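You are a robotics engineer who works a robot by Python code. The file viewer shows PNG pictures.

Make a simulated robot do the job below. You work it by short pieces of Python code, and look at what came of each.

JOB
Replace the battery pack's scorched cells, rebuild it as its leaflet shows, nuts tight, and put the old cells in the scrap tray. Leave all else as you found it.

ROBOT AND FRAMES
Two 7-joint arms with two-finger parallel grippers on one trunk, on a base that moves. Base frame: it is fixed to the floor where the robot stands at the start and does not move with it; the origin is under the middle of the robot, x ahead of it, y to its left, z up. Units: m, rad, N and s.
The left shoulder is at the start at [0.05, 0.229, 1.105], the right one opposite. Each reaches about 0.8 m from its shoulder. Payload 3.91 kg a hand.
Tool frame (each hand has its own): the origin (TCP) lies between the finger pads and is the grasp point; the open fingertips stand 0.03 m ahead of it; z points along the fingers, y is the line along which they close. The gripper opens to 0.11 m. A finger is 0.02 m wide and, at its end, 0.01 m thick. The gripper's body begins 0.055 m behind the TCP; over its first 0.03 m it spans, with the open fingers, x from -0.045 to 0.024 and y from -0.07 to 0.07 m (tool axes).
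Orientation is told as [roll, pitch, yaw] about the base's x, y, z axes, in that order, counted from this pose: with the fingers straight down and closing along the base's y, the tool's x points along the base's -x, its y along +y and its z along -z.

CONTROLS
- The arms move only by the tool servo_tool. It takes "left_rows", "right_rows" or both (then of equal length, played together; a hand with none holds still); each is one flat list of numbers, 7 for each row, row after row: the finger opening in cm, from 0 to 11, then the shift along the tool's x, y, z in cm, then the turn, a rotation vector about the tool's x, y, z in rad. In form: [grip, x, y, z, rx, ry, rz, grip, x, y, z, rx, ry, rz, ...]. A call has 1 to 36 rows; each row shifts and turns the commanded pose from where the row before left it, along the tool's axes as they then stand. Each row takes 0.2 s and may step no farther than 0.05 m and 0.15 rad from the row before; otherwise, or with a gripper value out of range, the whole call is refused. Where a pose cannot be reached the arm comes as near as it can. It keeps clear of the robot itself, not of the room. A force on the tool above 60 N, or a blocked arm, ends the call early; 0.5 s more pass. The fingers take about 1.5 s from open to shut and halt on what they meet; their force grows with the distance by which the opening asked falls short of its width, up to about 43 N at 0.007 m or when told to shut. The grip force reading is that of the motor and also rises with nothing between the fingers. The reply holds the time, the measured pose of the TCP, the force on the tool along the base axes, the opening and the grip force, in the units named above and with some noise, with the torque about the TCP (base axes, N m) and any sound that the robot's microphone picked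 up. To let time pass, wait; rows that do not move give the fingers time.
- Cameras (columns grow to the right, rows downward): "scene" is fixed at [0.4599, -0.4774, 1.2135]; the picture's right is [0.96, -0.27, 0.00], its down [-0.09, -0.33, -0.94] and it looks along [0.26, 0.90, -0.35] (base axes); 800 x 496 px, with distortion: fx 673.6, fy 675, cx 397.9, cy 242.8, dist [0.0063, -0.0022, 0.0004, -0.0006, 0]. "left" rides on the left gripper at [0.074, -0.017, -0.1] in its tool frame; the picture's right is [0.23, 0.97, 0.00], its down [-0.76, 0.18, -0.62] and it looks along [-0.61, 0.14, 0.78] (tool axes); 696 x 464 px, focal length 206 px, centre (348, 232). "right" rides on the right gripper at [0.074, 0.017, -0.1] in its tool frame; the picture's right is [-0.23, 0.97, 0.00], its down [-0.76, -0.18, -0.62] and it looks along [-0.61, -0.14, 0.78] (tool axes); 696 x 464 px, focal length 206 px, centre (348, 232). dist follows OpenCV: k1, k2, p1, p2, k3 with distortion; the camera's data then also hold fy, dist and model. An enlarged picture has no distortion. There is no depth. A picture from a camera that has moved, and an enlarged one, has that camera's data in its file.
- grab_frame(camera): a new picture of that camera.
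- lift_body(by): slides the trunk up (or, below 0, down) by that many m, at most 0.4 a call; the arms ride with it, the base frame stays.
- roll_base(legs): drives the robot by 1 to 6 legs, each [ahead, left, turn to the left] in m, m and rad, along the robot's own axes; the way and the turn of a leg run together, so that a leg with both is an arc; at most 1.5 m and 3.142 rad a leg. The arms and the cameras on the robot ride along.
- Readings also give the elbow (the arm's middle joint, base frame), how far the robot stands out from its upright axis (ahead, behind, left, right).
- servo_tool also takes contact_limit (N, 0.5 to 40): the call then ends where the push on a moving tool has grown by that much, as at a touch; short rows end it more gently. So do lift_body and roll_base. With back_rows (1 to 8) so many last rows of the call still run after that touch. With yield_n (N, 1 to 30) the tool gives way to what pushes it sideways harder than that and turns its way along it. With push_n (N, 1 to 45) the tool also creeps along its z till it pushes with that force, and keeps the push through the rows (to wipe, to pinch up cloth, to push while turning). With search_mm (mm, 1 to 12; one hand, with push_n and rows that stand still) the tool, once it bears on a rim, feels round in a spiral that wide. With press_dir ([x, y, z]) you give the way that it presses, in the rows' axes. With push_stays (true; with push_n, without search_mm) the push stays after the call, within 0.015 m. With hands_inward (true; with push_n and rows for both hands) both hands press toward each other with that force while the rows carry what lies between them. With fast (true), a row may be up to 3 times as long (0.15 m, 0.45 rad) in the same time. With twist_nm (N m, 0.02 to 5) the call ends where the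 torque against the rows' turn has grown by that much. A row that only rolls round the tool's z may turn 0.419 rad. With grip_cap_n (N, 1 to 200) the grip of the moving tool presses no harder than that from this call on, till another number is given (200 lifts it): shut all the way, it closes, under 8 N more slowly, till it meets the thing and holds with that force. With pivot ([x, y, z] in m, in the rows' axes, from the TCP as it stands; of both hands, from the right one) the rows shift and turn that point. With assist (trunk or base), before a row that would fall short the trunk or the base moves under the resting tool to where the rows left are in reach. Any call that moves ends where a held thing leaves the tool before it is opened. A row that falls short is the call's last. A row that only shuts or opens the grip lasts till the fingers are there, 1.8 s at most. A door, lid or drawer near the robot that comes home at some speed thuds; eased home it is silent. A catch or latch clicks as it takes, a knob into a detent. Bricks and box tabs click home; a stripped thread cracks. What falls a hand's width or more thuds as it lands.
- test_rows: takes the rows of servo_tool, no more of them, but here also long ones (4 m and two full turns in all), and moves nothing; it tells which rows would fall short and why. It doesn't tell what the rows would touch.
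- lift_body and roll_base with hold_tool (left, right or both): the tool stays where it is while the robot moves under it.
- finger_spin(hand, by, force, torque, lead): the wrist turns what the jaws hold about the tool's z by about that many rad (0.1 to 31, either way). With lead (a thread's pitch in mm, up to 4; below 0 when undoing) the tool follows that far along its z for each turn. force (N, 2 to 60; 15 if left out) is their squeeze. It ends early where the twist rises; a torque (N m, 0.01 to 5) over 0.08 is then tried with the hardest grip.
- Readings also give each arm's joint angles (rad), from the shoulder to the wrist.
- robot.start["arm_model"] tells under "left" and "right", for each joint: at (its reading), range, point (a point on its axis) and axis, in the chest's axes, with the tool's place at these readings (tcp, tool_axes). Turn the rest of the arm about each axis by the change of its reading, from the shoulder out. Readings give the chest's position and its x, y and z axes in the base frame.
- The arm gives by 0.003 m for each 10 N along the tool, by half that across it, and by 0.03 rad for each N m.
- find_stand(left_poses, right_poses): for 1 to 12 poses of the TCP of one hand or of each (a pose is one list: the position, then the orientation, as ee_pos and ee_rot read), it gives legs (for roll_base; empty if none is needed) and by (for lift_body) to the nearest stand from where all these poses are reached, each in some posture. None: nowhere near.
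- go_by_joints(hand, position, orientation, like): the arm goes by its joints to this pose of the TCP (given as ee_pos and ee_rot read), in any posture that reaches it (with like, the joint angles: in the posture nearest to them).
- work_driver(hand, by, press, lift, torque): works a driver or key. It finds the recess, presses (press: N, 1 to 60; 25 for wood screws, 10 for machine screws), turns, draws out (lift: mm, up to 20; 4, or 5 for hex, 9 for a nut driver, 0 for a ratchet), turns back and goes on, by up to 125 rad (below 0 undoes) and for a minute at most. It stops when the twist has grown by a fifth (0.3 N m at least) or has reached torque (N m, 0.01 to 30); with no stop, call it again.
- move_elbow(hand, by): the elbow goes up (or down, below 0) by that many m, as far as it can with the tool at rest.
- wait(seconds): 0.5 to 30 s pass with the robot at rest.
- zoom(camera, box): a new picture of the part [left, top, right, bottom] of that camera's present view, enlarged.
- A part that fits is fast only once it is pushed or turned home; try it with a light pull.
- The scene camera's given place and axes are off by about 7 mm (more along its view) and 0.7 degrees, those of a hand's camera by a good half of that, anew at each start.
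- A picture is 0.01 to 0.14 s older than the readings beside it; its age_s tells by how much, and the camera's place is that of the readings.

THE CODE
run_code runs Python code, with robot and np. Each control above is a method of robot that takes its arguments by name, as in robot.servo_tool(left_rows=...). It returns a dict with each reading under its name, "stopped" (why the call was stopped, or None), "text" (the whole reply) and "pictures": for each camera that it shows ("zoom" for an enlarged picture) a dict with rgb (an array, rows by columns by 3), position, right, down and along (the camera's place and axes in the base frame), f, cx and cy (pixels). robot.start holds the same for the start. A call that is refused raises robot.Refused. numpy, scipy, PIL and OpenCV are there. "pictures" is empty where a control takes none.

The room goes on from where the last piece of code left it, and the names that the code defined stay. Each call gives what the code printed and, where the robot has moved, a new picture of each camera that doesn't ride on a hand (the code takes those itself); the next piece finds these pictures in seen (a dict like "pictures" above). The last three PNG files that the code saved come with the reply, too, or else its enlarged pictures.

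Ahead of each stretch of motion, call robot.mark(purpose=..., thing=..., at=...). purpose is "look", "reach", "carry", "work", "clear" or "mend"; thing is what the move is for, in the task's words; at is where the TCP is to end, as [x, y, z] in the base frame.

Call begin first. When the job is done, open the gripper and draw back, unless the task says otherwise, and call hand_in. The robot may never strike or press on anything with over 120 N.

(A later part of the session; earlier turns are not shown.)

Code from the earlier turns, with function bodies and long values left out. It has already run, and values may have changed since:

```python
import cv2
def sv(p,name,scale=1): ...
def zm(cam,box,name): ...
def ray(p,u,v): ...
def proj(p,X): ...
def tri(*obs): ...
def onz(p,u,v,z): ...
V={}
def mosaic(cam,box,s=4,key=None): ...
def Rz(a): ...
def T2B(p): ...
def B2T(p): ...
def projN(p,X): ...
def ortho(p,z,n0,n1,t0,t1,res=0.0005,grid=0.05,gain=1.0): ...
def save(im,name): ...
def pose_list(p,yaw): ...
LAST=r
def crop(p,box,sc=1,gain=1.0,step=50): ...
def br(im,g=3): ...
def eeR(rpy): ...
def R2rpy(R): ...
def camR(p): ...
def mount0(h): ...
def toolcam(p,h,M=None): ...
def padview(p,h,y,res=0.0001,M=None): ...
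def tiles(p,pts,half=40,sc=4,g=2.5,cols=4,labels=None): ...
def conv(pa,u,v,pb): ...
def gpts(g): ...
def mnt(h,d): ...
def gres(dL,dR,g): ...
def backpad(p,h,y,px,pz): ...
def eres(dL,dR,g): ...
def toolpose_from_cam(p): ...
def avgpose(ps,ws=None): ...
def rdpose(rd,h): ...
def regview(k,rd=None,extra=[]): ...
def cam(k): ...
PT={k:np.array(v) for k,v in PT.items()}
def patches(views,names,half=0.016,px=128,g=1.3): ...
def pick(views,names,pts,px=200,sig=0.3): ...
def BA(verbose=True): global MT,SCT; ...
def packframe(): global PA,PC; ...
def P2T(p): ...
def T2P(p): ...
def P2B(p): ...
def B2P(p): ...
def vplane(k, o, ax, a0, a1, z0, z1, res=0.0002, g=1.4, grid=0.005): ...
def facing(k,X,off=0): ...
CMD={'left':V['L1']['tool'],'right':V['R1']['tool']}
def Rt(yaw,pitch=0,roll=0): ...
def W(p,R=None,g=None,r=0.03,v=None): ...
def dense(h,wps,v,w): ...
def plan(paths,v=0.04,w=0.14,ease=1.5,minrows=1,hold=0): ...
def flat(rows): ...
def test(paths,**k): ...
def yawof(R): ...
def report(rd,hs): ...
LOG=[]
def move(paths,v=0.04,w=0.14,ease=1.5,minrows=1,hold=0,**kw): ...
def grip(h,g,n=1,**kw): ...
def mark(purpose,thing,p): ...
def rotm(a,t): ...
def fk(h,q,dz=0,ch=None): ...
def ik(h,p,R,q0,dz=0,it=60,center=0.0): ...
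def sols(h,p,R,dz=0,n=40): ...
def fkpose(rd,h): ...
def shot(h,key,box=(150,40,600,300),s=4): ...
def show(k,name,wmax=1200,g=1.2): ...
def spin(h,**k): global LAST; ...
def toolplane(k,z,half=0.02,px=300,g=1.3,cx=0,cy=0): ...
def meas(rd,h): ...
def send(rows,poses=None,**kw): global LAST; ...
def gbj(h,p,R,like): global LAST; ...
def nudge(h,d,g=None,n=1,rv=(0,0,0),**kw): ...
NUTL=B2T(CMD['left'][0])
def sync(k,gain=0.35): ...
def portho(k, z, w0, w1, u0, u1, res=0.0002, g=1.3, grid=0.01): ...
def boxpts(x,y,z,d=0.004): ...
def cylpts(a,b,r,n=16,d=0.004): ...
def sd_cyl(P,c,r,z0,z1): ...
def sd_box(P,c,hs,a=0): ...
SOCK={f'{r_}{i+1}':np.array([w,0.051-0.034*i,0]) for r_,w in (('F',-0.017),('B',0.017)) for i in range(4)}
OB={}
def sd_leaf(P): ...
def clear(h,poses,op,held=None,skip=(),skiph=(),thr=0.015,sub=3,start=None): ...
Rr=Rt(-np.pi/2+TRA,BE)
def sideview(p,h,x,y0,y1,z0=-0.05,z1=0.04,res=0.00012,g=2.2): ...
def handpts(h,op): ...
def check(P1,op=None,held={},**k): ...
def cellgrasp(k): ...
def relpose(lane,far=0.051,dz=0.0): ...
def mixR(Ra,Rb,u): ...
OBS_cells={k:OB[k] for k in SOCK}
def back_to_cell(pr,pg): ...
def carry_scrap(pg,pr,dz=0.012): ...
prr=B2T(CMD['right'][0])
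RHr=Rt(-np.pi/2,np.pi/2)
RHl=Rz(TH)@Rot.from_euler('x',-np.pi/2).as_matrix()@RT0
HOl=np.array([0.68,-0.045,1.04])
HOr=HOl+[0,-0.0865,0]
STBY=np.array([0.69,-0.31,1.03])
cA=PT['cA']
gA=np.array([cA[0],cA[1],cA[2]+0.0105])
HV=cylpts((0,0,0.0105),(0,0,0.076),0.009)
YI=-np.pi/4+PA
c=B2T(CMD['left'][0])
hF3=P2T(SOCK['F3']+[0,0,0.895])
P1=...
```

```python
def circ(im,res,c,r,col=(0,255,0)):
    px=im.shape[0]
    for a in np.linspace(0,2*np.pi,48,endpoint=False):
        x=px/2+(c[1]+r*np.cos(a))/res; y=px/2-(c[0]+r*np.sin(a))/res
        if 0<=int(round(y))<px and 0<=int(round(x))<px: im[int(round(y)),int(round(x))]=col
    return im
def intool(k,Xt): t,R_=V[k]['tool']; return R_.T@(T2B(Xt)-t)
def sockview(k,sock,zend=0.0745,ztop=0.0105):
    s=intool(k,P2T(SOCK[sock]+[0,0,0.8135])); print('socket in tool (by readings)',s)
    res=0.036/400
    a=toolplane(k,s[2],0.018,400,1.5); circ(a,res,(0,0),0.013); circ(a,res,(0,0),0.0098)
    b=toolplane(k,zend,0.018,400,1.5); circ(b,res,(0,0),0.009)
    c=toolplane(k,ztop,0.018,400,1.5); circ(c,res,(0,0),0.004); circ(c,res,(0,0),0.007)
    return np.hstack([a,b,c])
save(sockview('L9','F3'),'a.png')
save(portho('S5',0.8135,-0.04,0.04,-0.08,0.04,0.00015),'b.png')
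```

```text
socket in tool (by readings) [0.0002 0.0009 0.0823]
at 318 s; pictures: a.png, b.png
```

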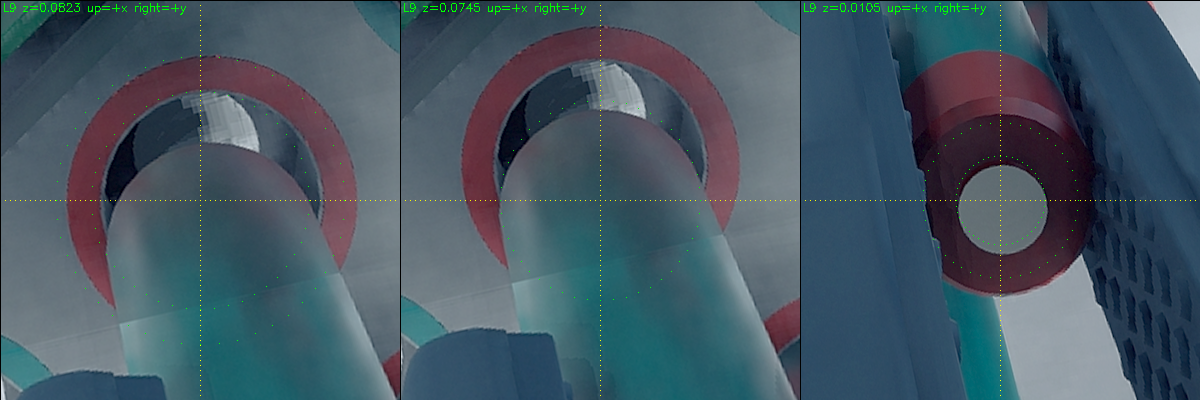

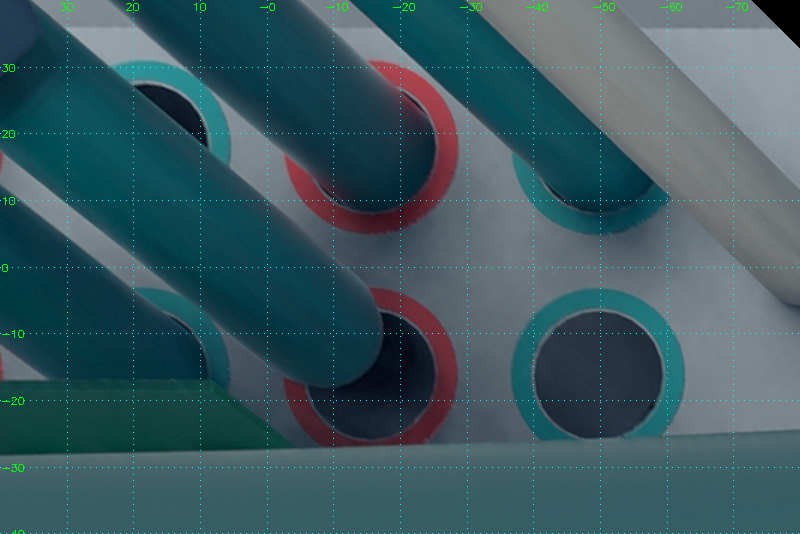

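```python
def insert(h,dxy,zend,lim=5,first=0.004):
    p,R_=CMD[h]; p1=B2T(p+R_@np.array([dxy[0],dxy[1],0]))
    return move({h:[W(p1-[0,0,first],R_,None,0.001,0.002),W([p1[0],p1[1],zend],R_)]},v=0.003,ease=0.5,contact_limit=lim)
rd=insert('left',(0.00105,0.00095),0.874,first=0.002)
print(B2T(CMD['left'][0]))
mosaic('scene',[370,300,490,420],6,'S5'); show('S5','b.png',600)
```

```text
left T [ 0.6696 -0.1562  0.8777] rpy [-0.007  0.001 -0.848] err mm [-0.1  0.2 -0.2] mrad [-4.  6.  6.] F [-0.4  0.8  0.7] M [ 0.   -0.07 -0.01] open 0.0165 gf 43.1 q [1.457, -0.026, -1.557, 1.457, 1.463, -1.571, 0.651]
   ['t: 320.1', "left joints allow a turn about the tool's z of: [3.665, -2.443]", "stopped in row 9 (left hand): the force on the tool changed by as much as was asked; the commanded pose now lies on the row's line, as far along as the tool got"] stopped: stopped in row 9 (left hand): the force on the tool changed by as much as was asked; the commanded pose now lies on the row's line, as far along as the tool got
[ 0.6697 -0.1564  0.8779]
at 320 s; pictures: scene, b.png
```

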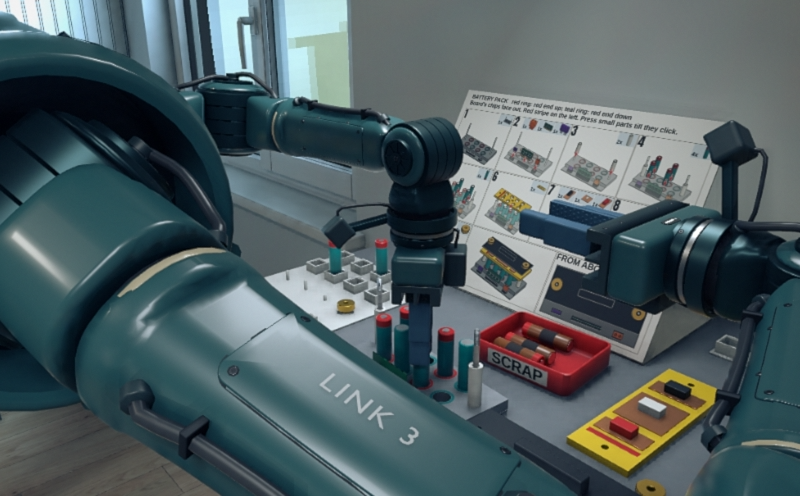

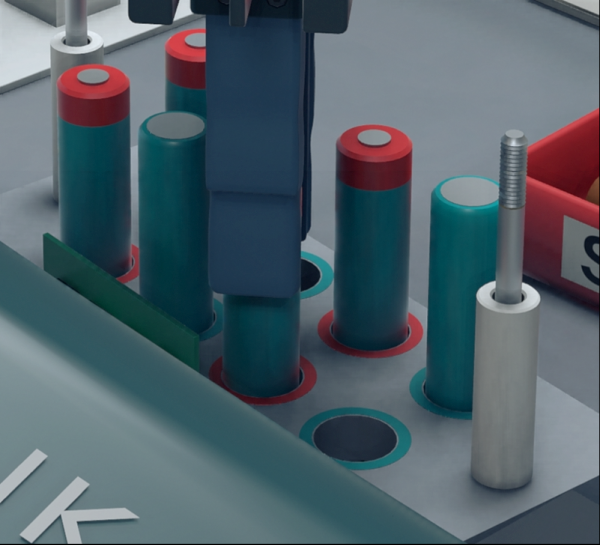

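```python
OB['F3']=OBS_cells['F3']
c=B2T(CMD['left'][0]); cB=PT['cB']; gB=np.array([cB[0],cB[1],cB[2]+0.0105])
P1={'left':[W(c+[0,0,0.025],YI,2.6,0.0,0.02),W(c+[0.005,0.005,0.085],YI,3.0,0.04),W(gB+[-0.005,-0.005,0.08],0.0,None,0.035),W(gB+[0,0,0.03],0.0,v=0.02)]}
if check(P1,op=2.6):
    mark('clear','new cell',c+[0,0,0.06])
    rd=grip('left',2.6)
    mark('reach','new cell',gB)
    rd=move(P1)
    shot('left','L10',(250,80,480,260),5)
    save(patches(['L10'],['cB','cC'],0.012,200),'a.png')
    mosaic('scene',[370,300,490,420],6,'S6'); save(portho('S6',0.8678,-0.04,0.04,-0.08,0.08,0.0002),'b.png')
```

```text
14 rows; every row is in reach
  clear left {'finger-F2': (3.8, 0), 'finger-B3': (6.3, 0), 'finger-board': (9.6, 0), 'finger-F3': (3.2, 0), 'finger-cB': (9.7, 13)}
left T [ 0.6696 -0.1562  0.8776] rpy [-0.007  0.001 -0.848] err mm [-0.1  0.2 -0.3] mrad [-4.  6.  6.] F [-0.5 -0.2 -0.3] M [-0.   -0.01  0.01] open 0.0258 gf 0.0 q [1.457, -0.026, -1.557, 1.457, 1.463, -1.571, 0.653]
   ['t: 320.7', "left joints allow a turn about the tool's z of: [3.665, -2.443]"] stopped: None
left T [0.835  0.1084 0.905 ] rpy [ 0.    -0.001  0.002] err mm [-0.7 -0.1 -1.5] mrad [ 0. -1.  2.] F [ 0.3  0.5 -0.4] M [-0.01  0.    0.  ] open 0.0299 gf 0.0 q [1.48, 0.504, -1.456, 1.262, 1.471, -1.613, 0.771]
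   ['t: 323.9', "left joints allow a turn about the tool's z of: [3.665, -2.269]"] stopped: None
L10 tool [0.8342 0.1083 0.9054] vs cmd mm [-1.6 -0.2 -1.1] mrad [ 0.2 -1.3  0.9]
at 324 s; pictures: scene, a.png, b.png
```

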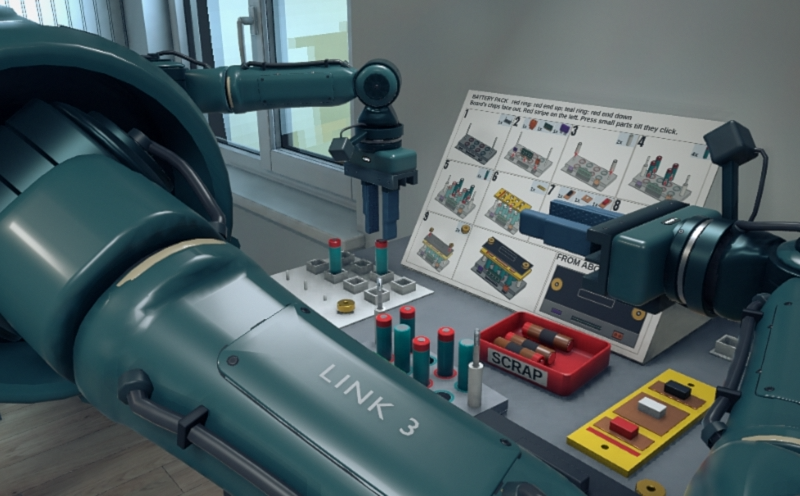

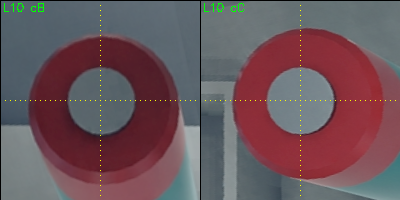

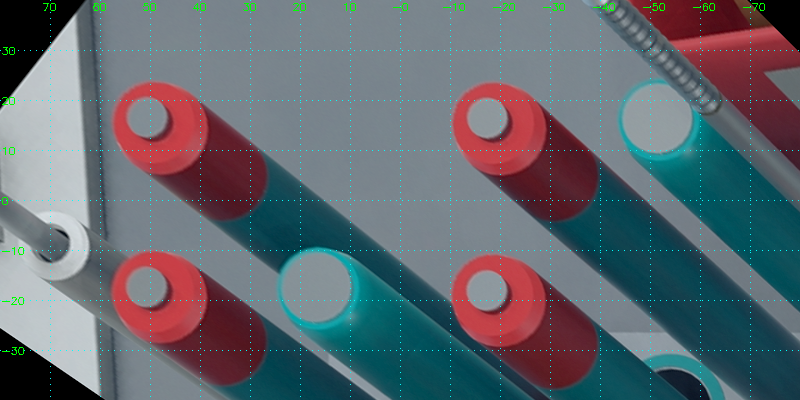

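```python
sync('L10',0.7)
rd=move({'left':[W(gB,0.0)]},v=0.012)
rd=grip('left',0.0)
del OB['cB']
def to_handover(c):
    return {'left':[W(c+[0,0,0.015],0.0,None,0.0,0.012),W(c+[0,0,0.08],0.0,None,0.04),W(HOl,RHl)],
            'right':[W(HOr+[0,-0.03,0],RHr,3.0)]}
P1=to_handover(B2T(CMD['left'][0]))
if check(P1,op=1.8,held={'left':HV},skiph=['table']):
    mark('carry','new cell',HOl)
    rd=move(P1)
    print(B2T(LAST['right_elbow']),B2T(LAST['left_elbow']))
    shot('right','R20',(270,120,430,290),6); shot('left','L11',(270,120,430,290),6)
    save(np.hstack([cv2.resize(V[k]['rgb'],(560,595),interpolation=cv2.INTER_AREA) for k in ['L11','R20']]),'a.png')
```

```text
left T [0.8358 0.1093 0.8759] rpy [ 0.    -0.001  0.002] err mm [ 0.1  0.8 -0.6] mrad [ 0. -1.  2.] F [0.3 0.5 0.5] M [-0.    0.01 -0.01] open 0.0299 gf 0.1 q [1.431, 0.497, -1.466, 1.246, 1.442, -1.566, 0.761]
   ['t: 325.0', "left joints allow a turn about the tool's z of: [3.665, -2.269]"] stopped: None
left T [0.8358 0.1093 0.8759] rpy [ 0.    -0.001  0.002] err mm [ 0.1  0.8 -0.6] mrad [ 0. -1.  2.] F [ 0.3 -0.   0.5] M [-0.01  0.03  0.  ] open 0.017 gf 42.9 q [1.431, 0.497, -1.466, 1.246, 1.44, -1.566, 0.761]
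   ['t: 325.8', "left joints allow a turn about the tool's z of: [3.665, -2.269]"] stopped: None
16 rows; every row is in reach
  clear left {}
  clear right {}
left T [ 0.6797 -0.0441  1.04  ] rpy [-1.574  0.003  0.002] err mm [-0.3  0.9  0. ] mrad [-3.  3.  2.] F [ 0.  -0.2 -0.2] M [ 0.   -0.01  0.02] open 0.017 gf 43.3 q [0.766, 0.733, -0.798, 1.993, 2.201, -0.691, 0.578]
right T [ 0.6806 -0.1628  1.0393] rpy [1.841 1.566 0.264] err mm [ 0.6 -1.3 -0.7] mrad [ 1. -5. -6.] F [ 0.1 -0.4 -0.9] M [ 0.04 -0.01  0.01] open 0.0299 gf 0.1 q [0.744, 0.967, -0.752, 1.936, -0.576, 0.867, -1.278]
   ['t: 329.5', "left joints allow a turn about the tool's z of: [3.84, -2.967]", "right joints allow a turn about the tool's z of: [5.236, -2.094]"] stopped: None
[ 0.4445 -0.5323  0.9777] [0.5045 0.3696 0.9472]
R20 tool [ 0.6808 -0.1627  1.0399] vs cmd mm [ 0.8 -1.2 -0.1] mrad [ 0.7 -5.6 -5.8]
L11 tool [ 0.68   -0.0441  1.0401] vs cmd mm [0.  0.9 0.1] mrad [-1.1  3.2  2.2]
at 329 s; pictures: scene, a.png
```

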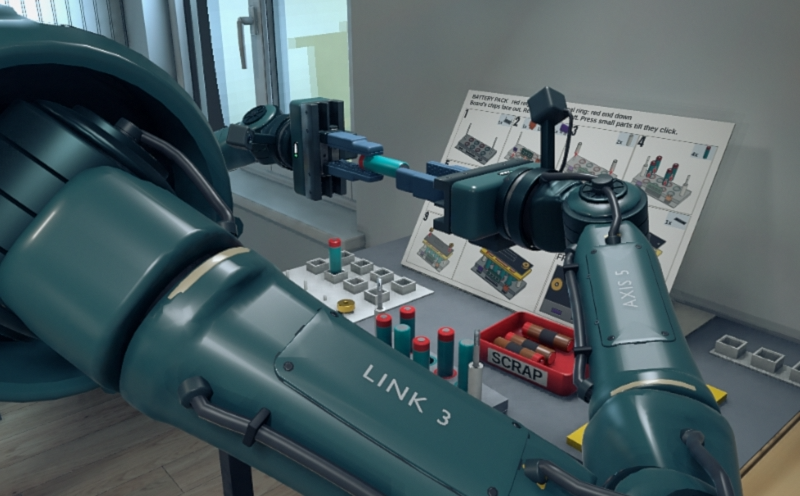

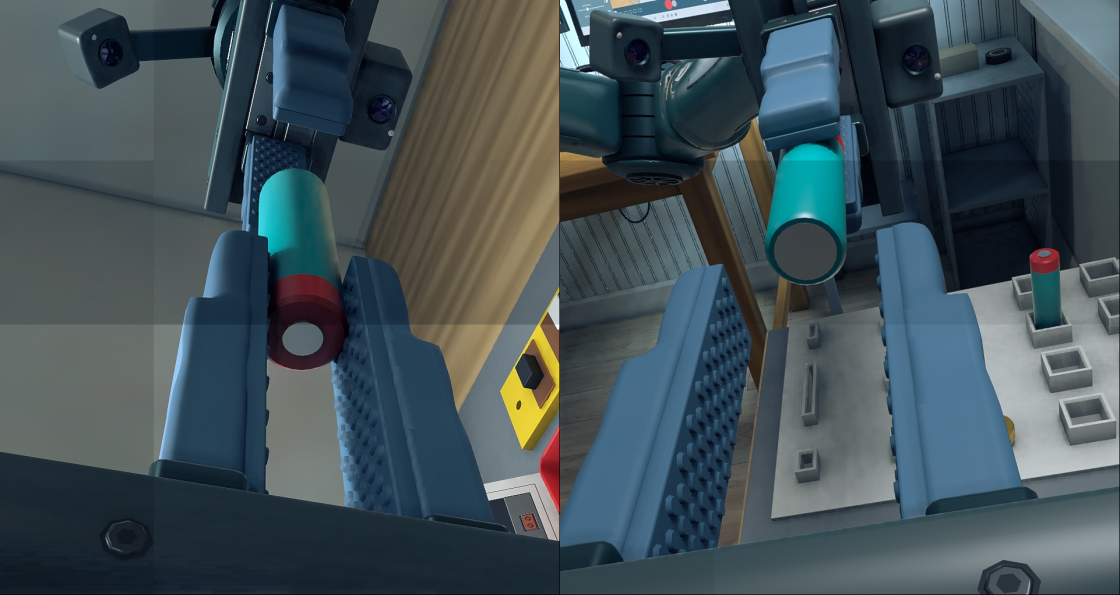

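```python
def ho_view(kl,kr):
    t,R_=V[kl]['tool']; e=intool(kr,B2T(t+R_@np.array([0,0,0.0757]))); print('end in right tool',e,'axis',V[kr]['tool'][1].T@(-R_[:,2]))
    res=0.036/400
    a=toolplane(kr,e[2],0.018,400,1.5); circ(a,res,(0,0),0.007)
    b=toolplane(kl,0.0745,0.018,400,1.5); circ(b,res,(0,0),0.009)
    c=toolplane(kl,0.0105,0.018,400,1.5); circ(c,res,(0,0),0.004)
    return np.hstack([a,b,c])
save(ho_view('L11','R20'),'a.png')
```

```text
end in right tool [ 0.0002 -0.0008  0.0428] axis [-0.0018 -0.008   1.    ]
at 329 s; pictures: a.png
```

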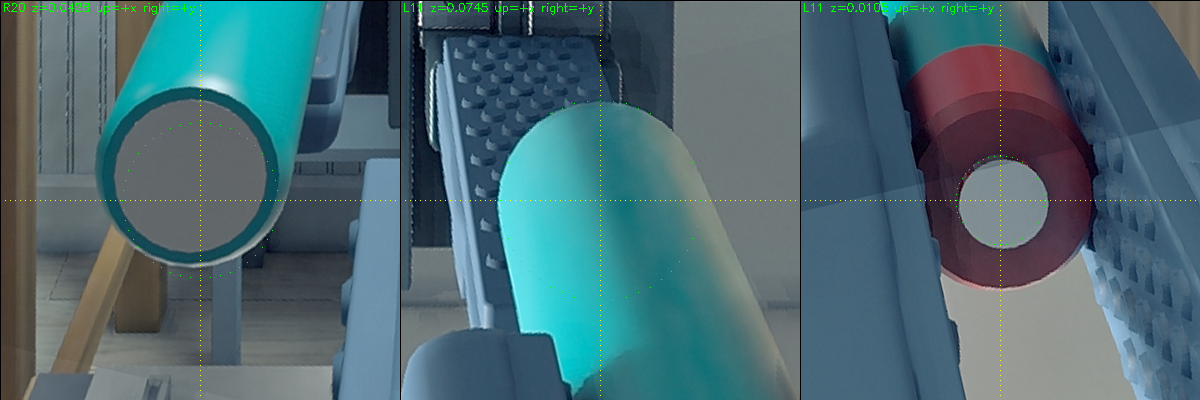

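```python
def crossview(kl,kr,op=0.030):
    # left picture rectified on the plane of the right hand's far pad / near finger's outer face, in right-tool axes
    q=cam(kl); t,R_=V[kr]['tool']; outs=[]
    for y in (op/2+0.0004,-op/2-0.0105,0.0):
        res=0.0001; Z,X=np.meshgrid(np.arange(0.06,0.005,-res),np.arange(0.018,-0.018,-res))
        P=np.stack([X,np.full_like(X,y),Z],-1)@R_.T+t
        uv=projN(q,P).astype(np.float32); im=br(cv2.remap(q['rgb'],uv[...,0]-.5,uv[...,1]-.5,cv2.INTER_CUBIC),1.6)
        for x in (0.0097,0,-0.0097): im[int(round((0.018-x)/res)),::5]=(255,255,0)
        im[::5,int(round((0.06-0.0305)/res))]=(255,255,0); outs.append(im)
    return np.hstack([outs[0],outs[2]])
save(crossview('L11','R20'),'a.png')
sv(robot.zoom(camera='scene',box=[340,130,470,210])['pictures']['zoom'],'b.png')
```

```text
at 329 s; pictures: a.png, b.png
```

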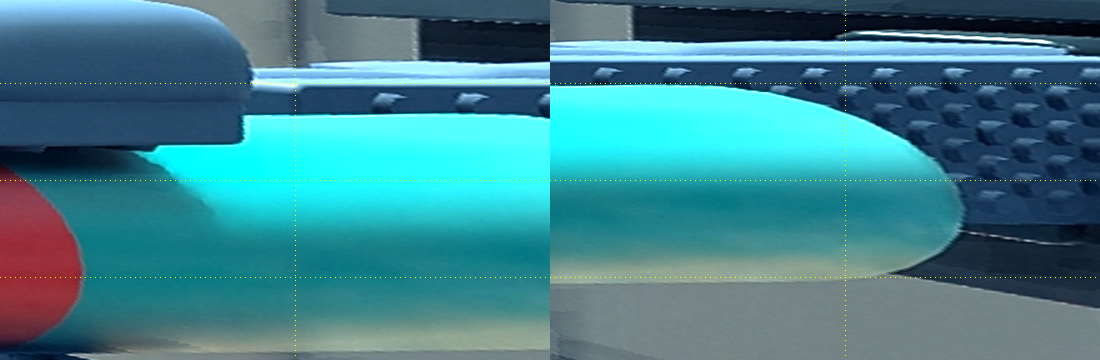

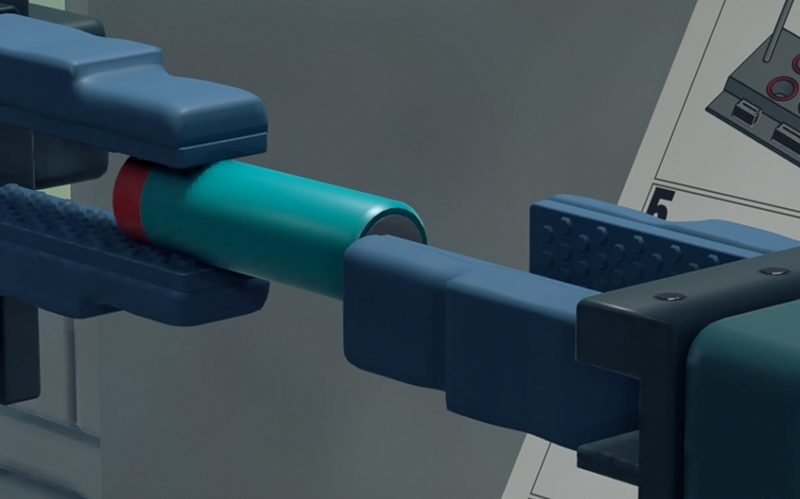

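```python
mark('reach','new cell',HOr)
rd=nudge('right',[0.0002,-0.0014,0.0358],rv=(0.006,-0.002,0),v=0.012,n=4)
rd=grip('right',0.0)
report(rd,['left'])
rd=grip('left',3.0)
report(rd,['right'])
shot('right','R21',(270,120,430,290),6)
res=0.036/400
save(np.hstack([circ(toolplane('R21',0.0105,0.018,400,1.5),res,(0,0),0.007),circ(toolplane('R21',0.072,0.018,400,1.5),res,(0,0),0.009)]),'a.png')
```

```text
right T [ 0.6798 -0.1277  1.0406] rpy [1.667 1.567 0.099] err mm [ 1.2 -2.   0.4] mrad [ 2. -4. -3.] F [-1.3 -0.6  0.1] M [-0.01 -0.   -0.02] open 0.0299 gf 0.0 q [0.796, 0.888, -0.819, 1.955, -0.654, 0.791, -1.215]
   ['t: 330.8', "right joints allow a turn about the tool's z of: [5.411, -2.094]"] stopped: None
right T [ 0.68   -0.1277  1.0406] rpy [1.683 1.567 0.113] err mm [ 1.4 -2.   0.4] mrad [ 2. -4. -5.] F [ 0.9 -0.1  0.2] M [ 0.    0.01 -0.04] open 0.0167 gf 43.4 q [0.796, 0.89, -0.819, 1.955, -0.654, 0.791, -1.215]
   ['t: 331.3', "right joints allow a turn about the tool's z of: [5.411, -2.094]"] stopped: None
left T [ 0.6796 -0.0441  1.0398] rpy [-1.572  0.003  0.002] err mm [-0.4  0.9 -0.2] mrad [-1.  3.  2.] F [-0.8 -0.2  0.2] M [ 0.02  0.   -0.03] open 0.017 gf 42.7 q [0.766, 0.733, -0.798, 1.993, 2.201, -0.693, 0.578]
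   ['t: 331.3', "right joints allow a turn about the tool's z of: [5.411, -2.094]"] stopped: None
left T [ 0.6798 -0.0441  1.04  ] rpy [-1.574 -0.002  0.002] err mm [-0.2  0.9  0. ] mrad [-3. -2.  2.] F [ 0.1 -0.   0.2] M [-0.01 -0.03  0.01] open 0.0296 gf 0.1 q [0.763, 0.731, -0.794, 1.991, 2.203, -0.693, 0.571]
   ['t: 331.9', "left joints allow a turn about the tool's z of: [3.84, -2.967]"] stopped: None
right T [ 0.6798 -0.1278  1.0405] rpy [ 1.514  1.567 -0.052] err mm [ 1.2 -2.1  0.3] mrad [ 2. -4. -1.] F [-0.3 -0.1 -0.2] M [-0.03 -0.03  0.03] open 0.0167 gf 42.7 q [0.796, 0.89, -0.819, 1.957, -0.654, 0.791, -1.215]
   ['t: 331.9', "left joints allow a turn about the tool's z of: [3.84, -2.967]"] stopped: None
R21 tool [ 0.6792 -0.1269  1.0408] vs cmd mm [ 0.6 -1.2  0.6] mrad [ 1.9 -3.6 -1.2]
at 332 s; pictures: scene, a.png
```

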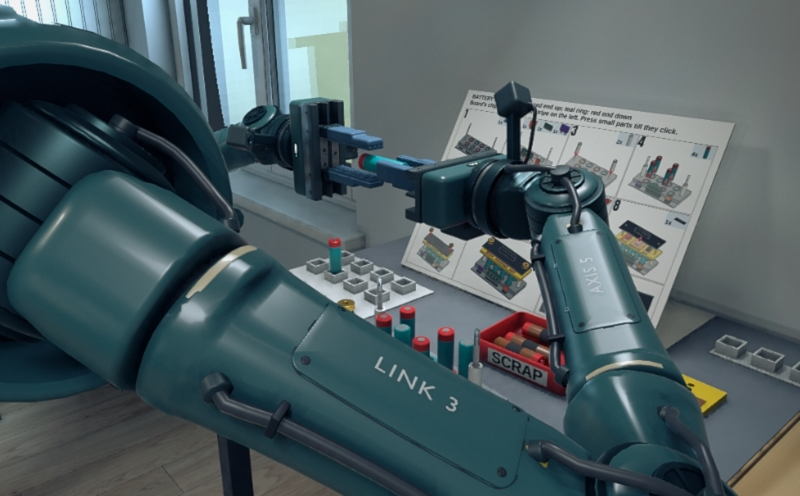

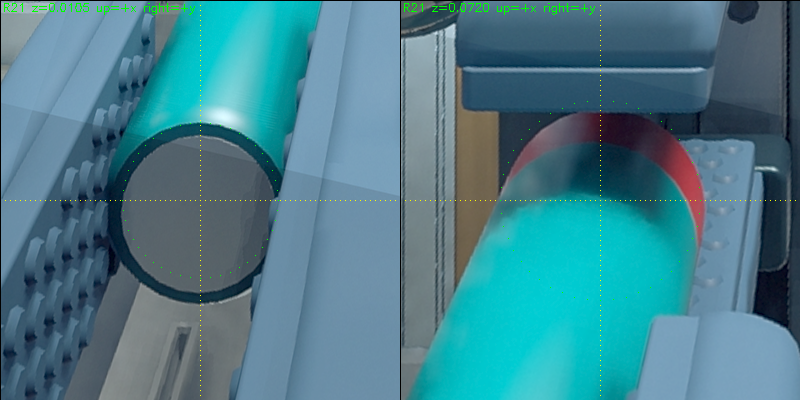

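```python
from scipy.spatial import cKDTree
def handhand(poses,opl,opr,held=None):
    A=np.vstack(list(handpts('left',opl).values())); B=np.vstack(list(handpts('right',opr).values())+([held] if held is not None else [])); out=[]
    n=len(next(iter(poses.values())))
    for i in range(n):
        a=poses['left'][i] if 'left' in poses else CMD['left']; b=poses['right'][i] if 'right' in poses else CMD['right']
        out.append(round(float(cKDTree(A@a[1].T+a[0]).query(B@b[1].T+b[0])[0].min())*1e3))
    print('  hand-hand',out)
cC=PT['cC']; gC=np.array([cC[0],cC[1],cC[2]+0.0105])
def after_handover(sock,leftwps):
    cl=B2T(CMD['left'][0]); cr=B2T(CMD['right'][0]); hv=P2T(SOCK[sock]+[0,0,0.895])
    return {'left':[W(cl+[0,0.05,0],CMD['left'][1],3.0,0.015)]+leftwps,
            'right':[W(cr+[0,-0.018,0],CMD['right'][1],None,0.006,0.012),W([hv[0],hv[1],0.985],YI,None,0.03),W(hv+[0,0,0.03],YI,None,0,0.03),W(hv,YI,v=0.018)]},hv
P1,hv=after_handover('B2',[W(gC+[0,0,0.09],0.0,None,0.035),W(gC+[0,0,0.03],0.0,v=0.02)])
rows,poses=plan(P1); handhand(poses,3.0,1.8,HV)
if check(P1,op=1.8,held={'right':HV}):
    mark('carry','new cell',hv-[0,0,0.017])
    rd=move(P1)
    shot('right','R22',(260,70,440,260),6); save(sockview('R22','B2',0.072),'a.png')
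    mosaic('scene',[370,300,490,420],6,'S5'); show('S5','b.png',600)
```

```text
hand-hand [6, 33, 52, 64, 77, 92, 107, 124, 142, 161, 153, 143, 136, 128, 125, 125, 125, 125]
18 rows; every row is in reach
  clear left {'finger-cC': (9.0, 17)}
  clear right {'finger-F2': (5.6, 17), 'finger-B1': (5.6, 17), 'finger-B3': (5.9, 17), 'held-base': (6.0, 17)}
left T [0.7856 0.1579 0.9069] rpy [-0.005  0.002  0.002] err mm [-0.1  0.2  0.4] mrad [-5.  2.  2.] F [ 0.5  0.4 -0.1] M [-0.04 -0.01  0.03] open 0.0296 gf 0.1 q [1.374, 0.726, -1.325, 1.55, 1.426, -1.679, 0.819]
right T [ 0.7098 -0.1275  0.8943] rpy [ 0.004 -0.002 -0.857] err mm [ 3.9 -1.3 -0.7] mrad [ 1. -4. -3.] F [-0.3 -0.4  0.1] M [-0.01 -0.   -0.02] open 0.0167 gf 42.8 q [1.47, 0.461, -1.527, 1.742, -1.663, 1.581, -1.025]
   ['t: 336.0', "left joints allow a turn about the tool's z of: [3.84, -2.094]", "right joints allow a turn about the tool's z of: [4.014, -1.92]"] stopped: None
R22 tool [ 0.7088 -0.1275  0.8943] vs cmd mm [ 2.8 -1.3 -0.7] mrad [ 2.2 -3.9 -2.7]
socket in tool (by readings) [ 0.0029 -0.0016  0.0808]
at 336 s; pictures: scene, a.png, b.png
```

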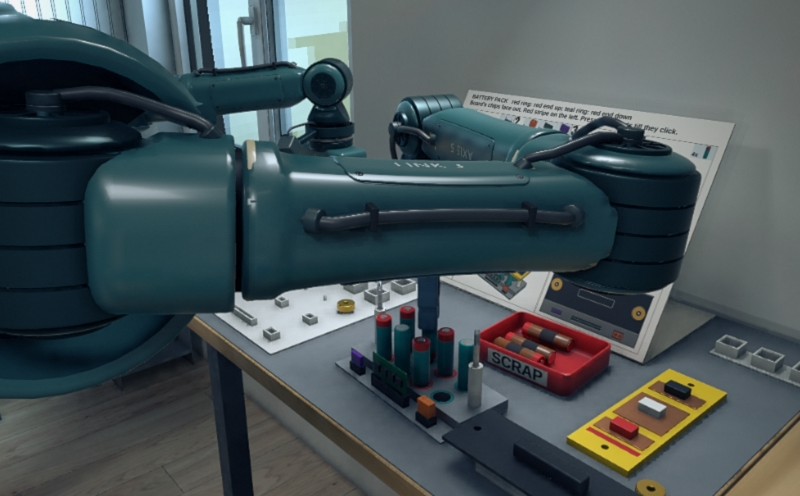

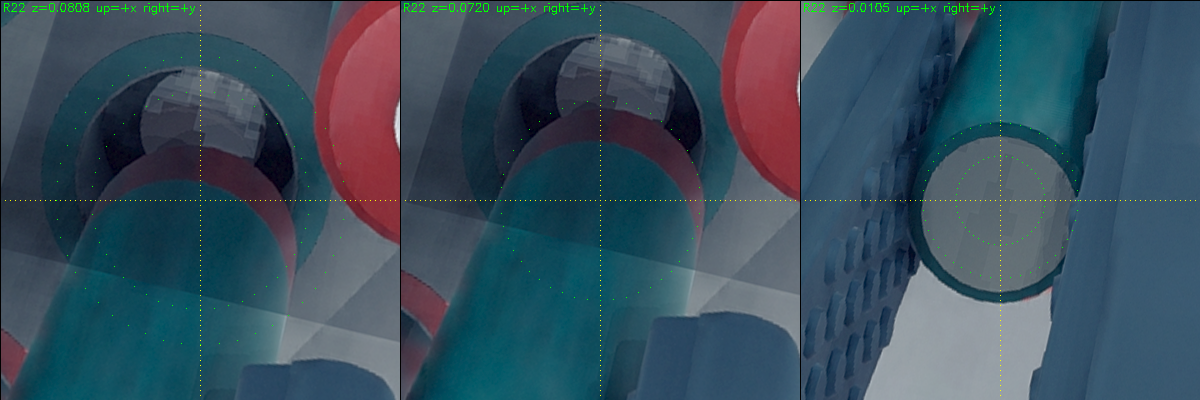

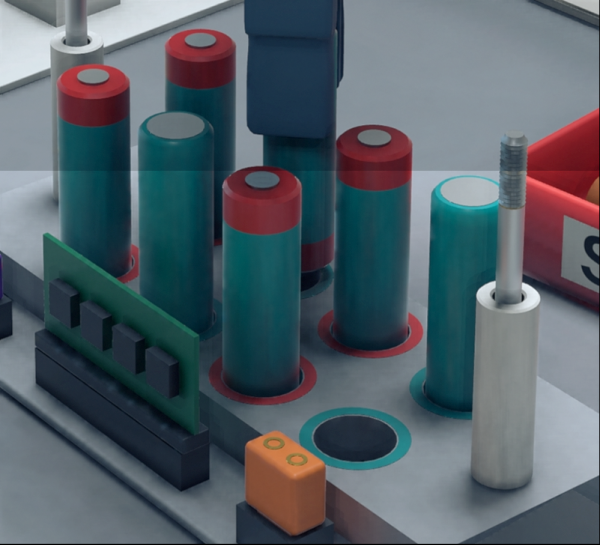

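```python
sync('R22',1.0)
rd=insert('right',(0.0038,-0.0012),0.874,first=0.002)
print(B2T(CMD['right'][0]))
mosaic('scene',[370,300,490,420],6,'S5'); show('S5','b.png',600)
shot('left','L12',(270,100,430,240),6); save(patches(['L12'],['cC'],0.012,200),'a.png')
```

```text
right T [ 0.7046 -0.125   0.8775] rpy [ 0.004 -0.002 -0.857] err mm [-0.7  0.5 -0.3] mrad [-1. -0. -0.] F [ 0.6 -0.5  0.5] M [-0.02 -0.   -0.02] open 0.0167 gf 43.1 q [1.442, 0.454, -1.546, 1.745, -1.693, 1.557, -1.014]
   ['t: 338.6', "right joints allow a turn about the tool's z of: [4.189, -1.92]", "stopped in row 9 (right hand): the force on the tool changed by as much as was asked; the commanded pose now lies on the row's line, as far along as the tool got"] stopped: stopped in row 9 (right hand): the force on the tool changed by as much as was asked; the commanded pose now lies on the row's line, as far along as the tool got
[ 0.7054 -0.1254  0.8778]
L12 tool [0.7853 0.1576 0.9074] vs cmd mm [-0.5 -0.1  0.9] mrad [-5.6  2.6  2.7]
at 339 s; pictures: scene, b.png, a.png
```

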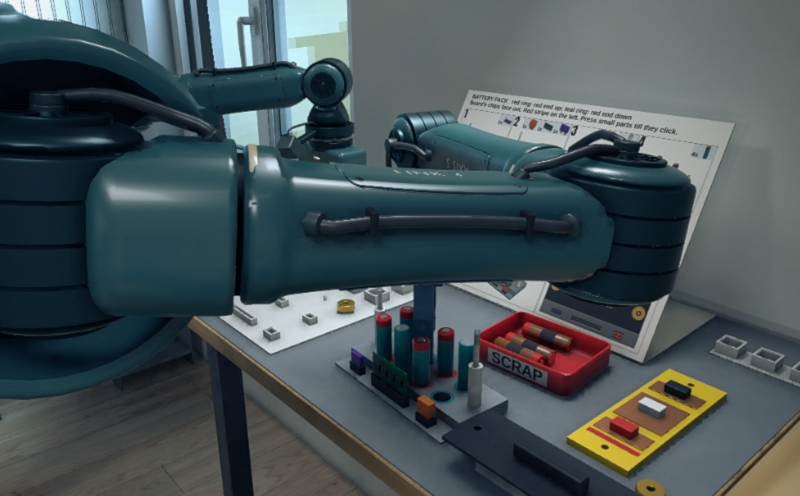

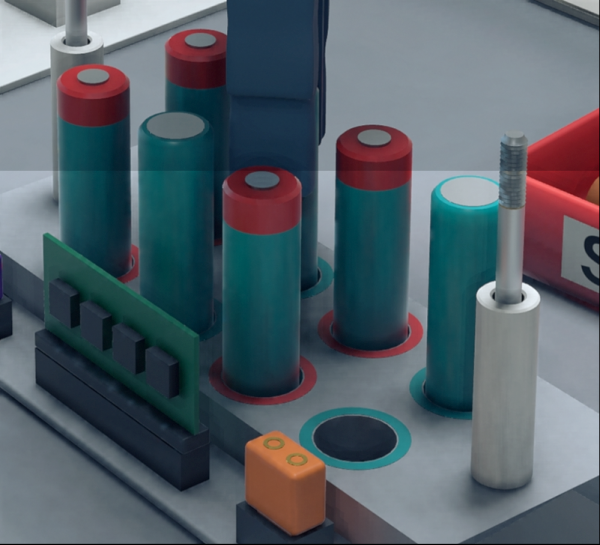

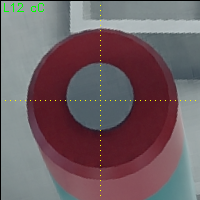

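```python
OB['B2']=OBS_cells['B2']
sync('L12',0.6)
cr=B2T(CMD['right'][0])
mark('reach','new cell',gC)
rd=move({'left':[W(gC+[0.0003,0,0],0.0)],'right':[W(cr,CMD['right'][1],2.6)]},v=0.012)
rd=grip('left',0.0)
del OB['cC']
c=B2T(CMD['left'][0])
P1={'left':[W(c+[0,0,0.015],0.0,None,0.0,0.012),W(c+[0,0,0.08],0.0,None,0.04),W(HOl,RHl)],
    'right':[W(cr+[0,0,0.025],CMD['right'][1],None,0.0,0.015),W(cr+[0,-0.005,0.06],CMD['right'][1],3.0,0.03),W(HOr+[-0.0007,-0.03,0],RHr,3.0)]}
rows,poses=plan(P1); 
A_=handpts('left',1.8)
handhand(poses,1.8,3.0)
print([round(float(cKDTree(HV@a[1].T+a[0]).query(np.vstack(list(handpts('right',3.0).values()))@b[1].T+b[0])[0].min())*1e3) for a,b in zip(poses['left'],poses['right'])])
if check(P1,op=2.6,held={'left':HV},skiph=['table']):
    mark('carry','new cell',HOl)
    rd=move(P1)
    shot('right','R23',(270,120,430,290),6); shot('left','L13',(270,120,430,290),6)
    save(ho_view('L13','R23'),'a.png'); save(crossview('L13','R23'),'b.png')
```

```text
left T [0.7862 0.1579 0.876 ] rpy [-0.005  0.002  0.002] err mm [ 0.1  0.2 -0.5] mrad [-5.  2.  2.] F [-0.   0.4  0.3] M [ 0.03 -0.01 -0.02] open 0.0296 gf 0.0 q [1.321, 0.723, -1.34, 1.539, 1.388, -1.625, 0.812]
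right T [ 0.7046 -0.125   0.8776] rpy [ 0.004 -0.002 -0.857] err mm [-0.8  0.4 -0.2] mrad [-1. -0. -0.] F [-0.4  0.3  0. ] M [-0.03  0.    0.03] open 0.0256 gf 0.1 q [1.442, 0.454, -1.546, 1.745, -1.693, 1.557, -1.014]
   ['t: 339.9', "left joints allow a turn about the tool's z of: [3.84, -2.269]", "right joints allow a turn about the tool's z of: [4.189, -1.92]"] stopped: None
left T [0.7862 0.1579 0.876 ] rpy [-0.005  0.002  0.002] err mm [ 0.1  0.2 -0.5] mrad [-5.  2.  2.] F [-0.6 -0.4  0.4] M [0.01 0.03 0.  ] open 0.0166 gf 43.0 q [1.319, 0.723, -1.34, 1.539, 1.388, -1.625, 0.812]
   ['t: 340.7', "left joints allow a turn about the tool's z of: [3.84, -2.269]"] stopped: None
  hand-hand [125, 125, 128, 139, 139, 143, 151, 154, 137, 120, 105, 92, 80, 69, 59, 56]
[225, 226, 226, 221, 217, 192, 167, 142, 119, 97, 76, 58, 41, 27, 15, 11]
16 rows; every row is in reach
  clear left {}
  clear right {'finger-F2': (3.9, 0), 'finger-B1': (4.0, 0), 'finger-B3': (6.2, 0), 'finger-B2': (4.0, 0)}
left T [ 0.6811 -0.0438  1.0406] rpy [-1.574  0.     0.006] err mm [1.1 1.2 0.6] mrad [-3. -0.  6.] F [ 0.2  0.2 -0.5] M [ 0.04 -0.02  0.  ] open 0.0166 gf 42.8 q [0.712, 0.698, -0.735, 1.993, 2.138, -0.726, 0.607]
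right T [ 0.6794 -0.1593  1.0395] rpy [ 0.344  1.567 -1.229] err mm [ 0.1  2.2 -0.5] mrad [-4. -1. -2.] F [ 0.6 -0.7 -0.3] M [0.   0.01 0.02] open 0.03 gf 0.0 q [0.754, 0.976, -0.782, 1.943, -0.564, 0.853, -1.293]
   ['t: 344.4', "left joints allow a turn about the tool's z of: [3.84, -2.967]", "right joints allow a turn about the tool's z of: [5.236, -2.094]"] stopped: None
R23 tool [ 0.6788 -0.1594  1.0391] vs cmd mm [-0.5  2.1 -0.9] mrad [-3.8 -1.9 -2.8]
L13 tool [ 0.6806 -0.0439  1.0402] vs cmd mm [0.6 1.1 0.2] mrad [-3.4 -1.   6.7]
end in right tool [0.0015 0.0022 0.0398] axis [ 0.0004 -0.0095  1.    ]
at 344 s; pictures: scene, a.png, b.png
```

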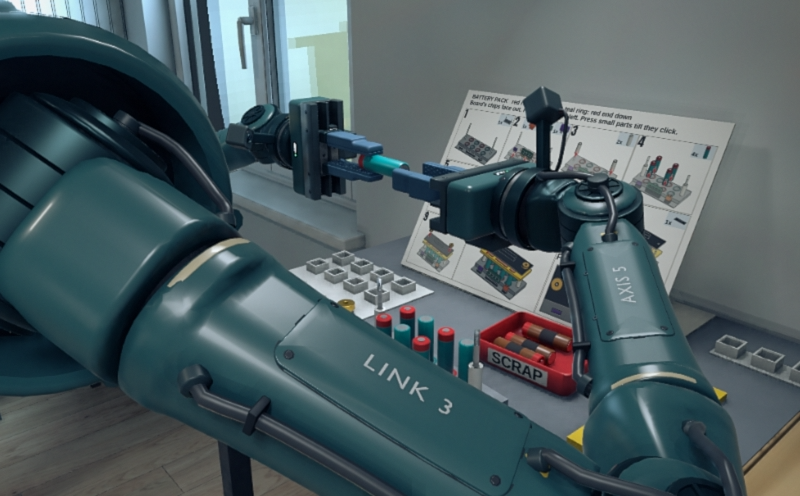

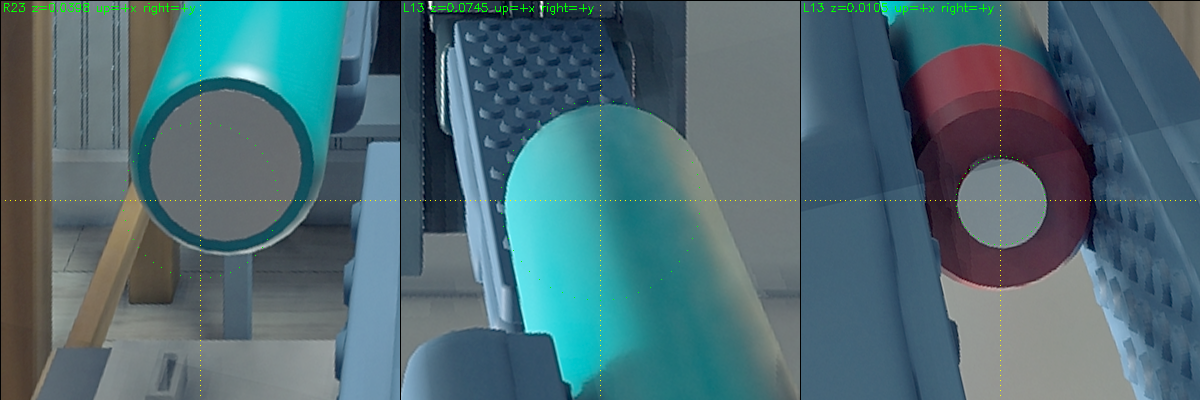

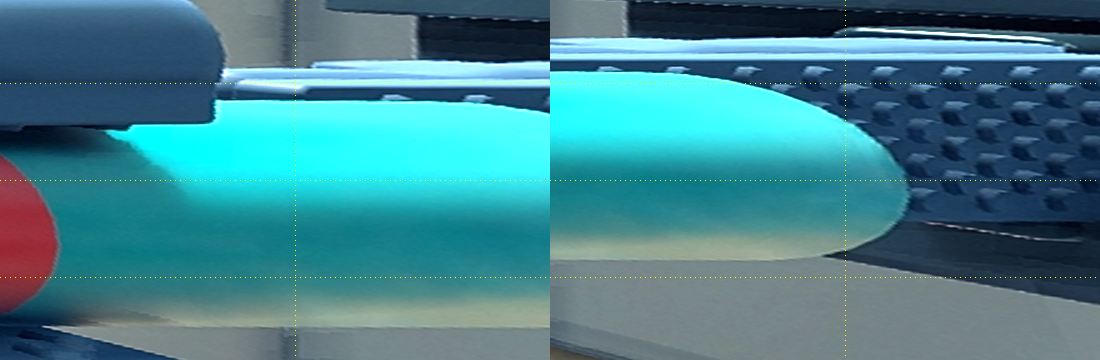

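```python
mark('reach','new cell',HOr)
rd=nudge('right',[0.001,0.0016,0.0326],rv=(0.007,0.0,0),v=0.012,n=4)
rd=grip('right',0.0)
report(rd,['left'])
rd=grip('left',3.0)
CMD['right']=avgpose([CMD['right'],meas(rd,'right')],[0.5,0.5])
LWAIT=np.array([NUTL[0],NUTL[1]+0.02,0.97])
P1,hv=after_handover('F4',[W(LWAIT+[0,0,0.02],0.0,None,0.02),W(LWAIT,0.0)])
rows,poses=plan(P1); handhand(poses,3.0,1.8,HV)
if check(P1,op=1.8,held={'right':HV}):
    mark('carry','new cell',hv-[0,0,0.017])
    rd=move(P1)
    shot('right','R24',(260,70,440,260),6); save(sockview('R24','F4',0.074),'a.png')
    mosaic('scene',[370,300,490,420],6,'S5'); show('S5','b.png',800)
```

```text
right T [ 0.6795 -0.1281  1.0409] rpy [ 0.248  1.565 -1.319] err mm [-1.4  0.8 -0.1] mrad [-6. -1. -3.] F [-0.7 -0.7  0.1] M [ 0.   -0.02  0.01] open 0.03 gf 0.1 q [0.824, 0.902, -0.84, 1.957, -0.634, 0.789, -1.216]
   ['t: 345.6', "right joints allow a turn about the tool's z of: [5.411, -2.094]"] stopped: None
right T [ 0.6799 -0.1279  1.0416] rpy [ 0.199  1.565 -1.368] err mm [-1.   1.   0.6] mrad [-6. -1. -3.] F [ 1.1 -0.8  0. ] M [-0.01  0.04 -0.07] open 0.0171 gf 43.3 q [0.824, 0.904, -0.84, 1.957, -0.635, 0.787, -1.216]
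   ['t: 346.4', "right joints allow a turn about the tool's z of: [5.411, -2.094]"] stopped: None
left T [ 0.6801 -0.0442  1.0406] rpy [-1.571 -0.001  0.004] err mm [0.1 0.8 0.6] mrad [-0. -1.  4.] F [-1.5  0.  -0.6] M [ 0.02  0.   -0.08] open 0.0166 gf 43.5 q [0.73, 0.702, -0.735, 1.998, 2.138, -0.726, 0.628]
   ['t: 346.4', "right joints allow a turn about the tool's z of: [5.411, -2.094]"] stopped: None
left T [ 0.6805 -0.0441  1.0407] rpy [-1.571 -0.001  0.004] err mm [0.5 0.9 0.7] mrad [-0. -1.  4.] F [ 0.1 -0.4  1.2] M [-0.04 -0.04 -0.01] open 0.0298 gf 0.1 q [0.73, 0.7, -0.735, 1.997, 2.138, -0.728, 0.627]
   ['t: 347.0', "left joints allow a turn about the tool's z of: [3.84, -2.793]"] stopped: None
  hand-hand [6, 31, 52, 64, 77, 91, 106, 121, 137, 153, 140, 127, 118, 115, 116, 116, 118, 117]
18 rows; every row is in reach
  clear left {}
  clear right {'held-board': (12.0, 16), 'finger-B4': (6.0, 17), 'finger-F3': (5.6, 17), 'held-base': (6.0, 17)}
left T [0.7303 0.0814 0.9699] rpy [ 0.001  0.003 -0.002] err mm [-0.8  1.5 -0.1] mrad [ 1.  3. -2.] F [ 0.1 -0.4 -0.7] M [ 0.   -0.01 -0.01] open 0.0298 gf 0.0 q [1.515, 0.628, -1.333, 1.747, 1.562, -1.782, 1.129]
right T [ 0.6681 -0.1907  0.8944] rpy [ 0.003 -0.001 -0.855] err mm [ 0.7  1.  -0.6] mrad [ 1. -3. -1.] F [ 0.1 -0.4 -0.9] M [-0.03  0.01 -0.05] open 0.0171 gf 43.4 q [1.382, 0.696, -1.424, 1.993, -1.693, 1.651, -1.025]
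   ['t: 351.1', "left joints allow a turn about the tool's z of: [4.014, -1.745]", "right joints allow a turn about the tool's z of: [4.014, -1.92]"] stopped: None
R24 tool [ 0.6677 -0.1912  0.8949] vs cmd mm [ 0.4  0.6 -0.1] mrad [ 1.3 -1.4 -0.5]
socket in tool (by readings) [-0.0002 -0.0008  0.0814]
at 351 s; pictures: scene, a.png, b.png
```

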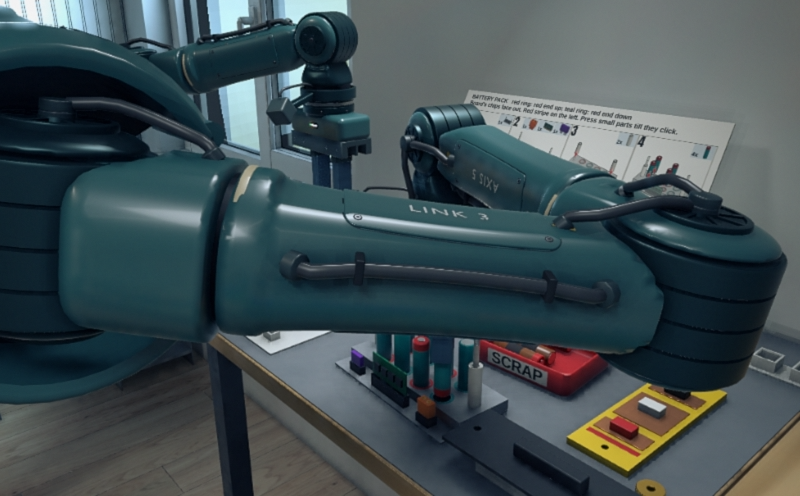

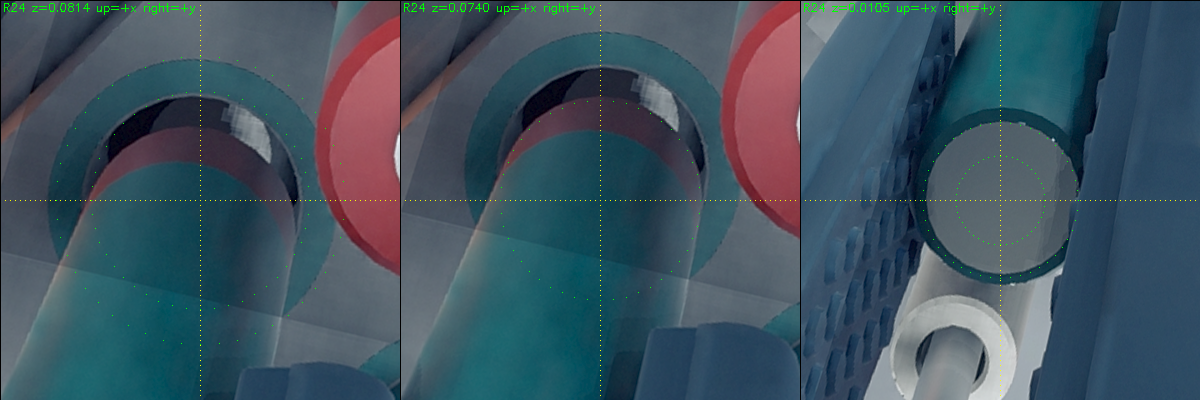

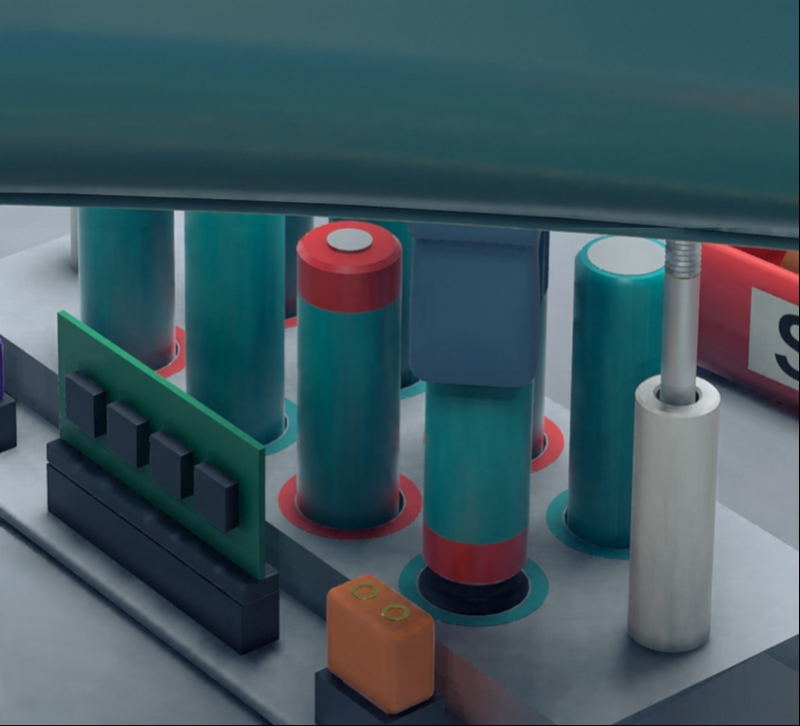

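```python
rd=insert('right',(0.0,-0.0007),0.874,first=0.002)
print(B2T(CMD['right'][0]))
```

```text
right T [ 0.6681 -0.1906  0.8792] rpy [ 0.005 -0.003 -0.855] err mm [ 1.3  1.6 -0.2] mrad [ 1. -6. -1.] F [0.2 0.2 1. ] M [-0.03 -0.02  0.01] open 0.0171 gf 42.9 q [1.354, 0.696, -1.442, 1.99, -1.73, 1.625, -1.028]
   ['t: 353.3', "right joints allow a turn about the tool's z of: [4.014, -1.92]", "stopped in row 8 (right hand): the force on the tool changed by as much as was asked; the commanded pose now lies on the row's line, as far along as the tool got"] stopped: stopped in row 8 (right hand): the force on the tool changed by as much as was asked; the commanded pose now lies on the row's line, as far along as the tool got
[ 0.6668 -0.1922  0.8794]
at 353 s; pictures: scene
```

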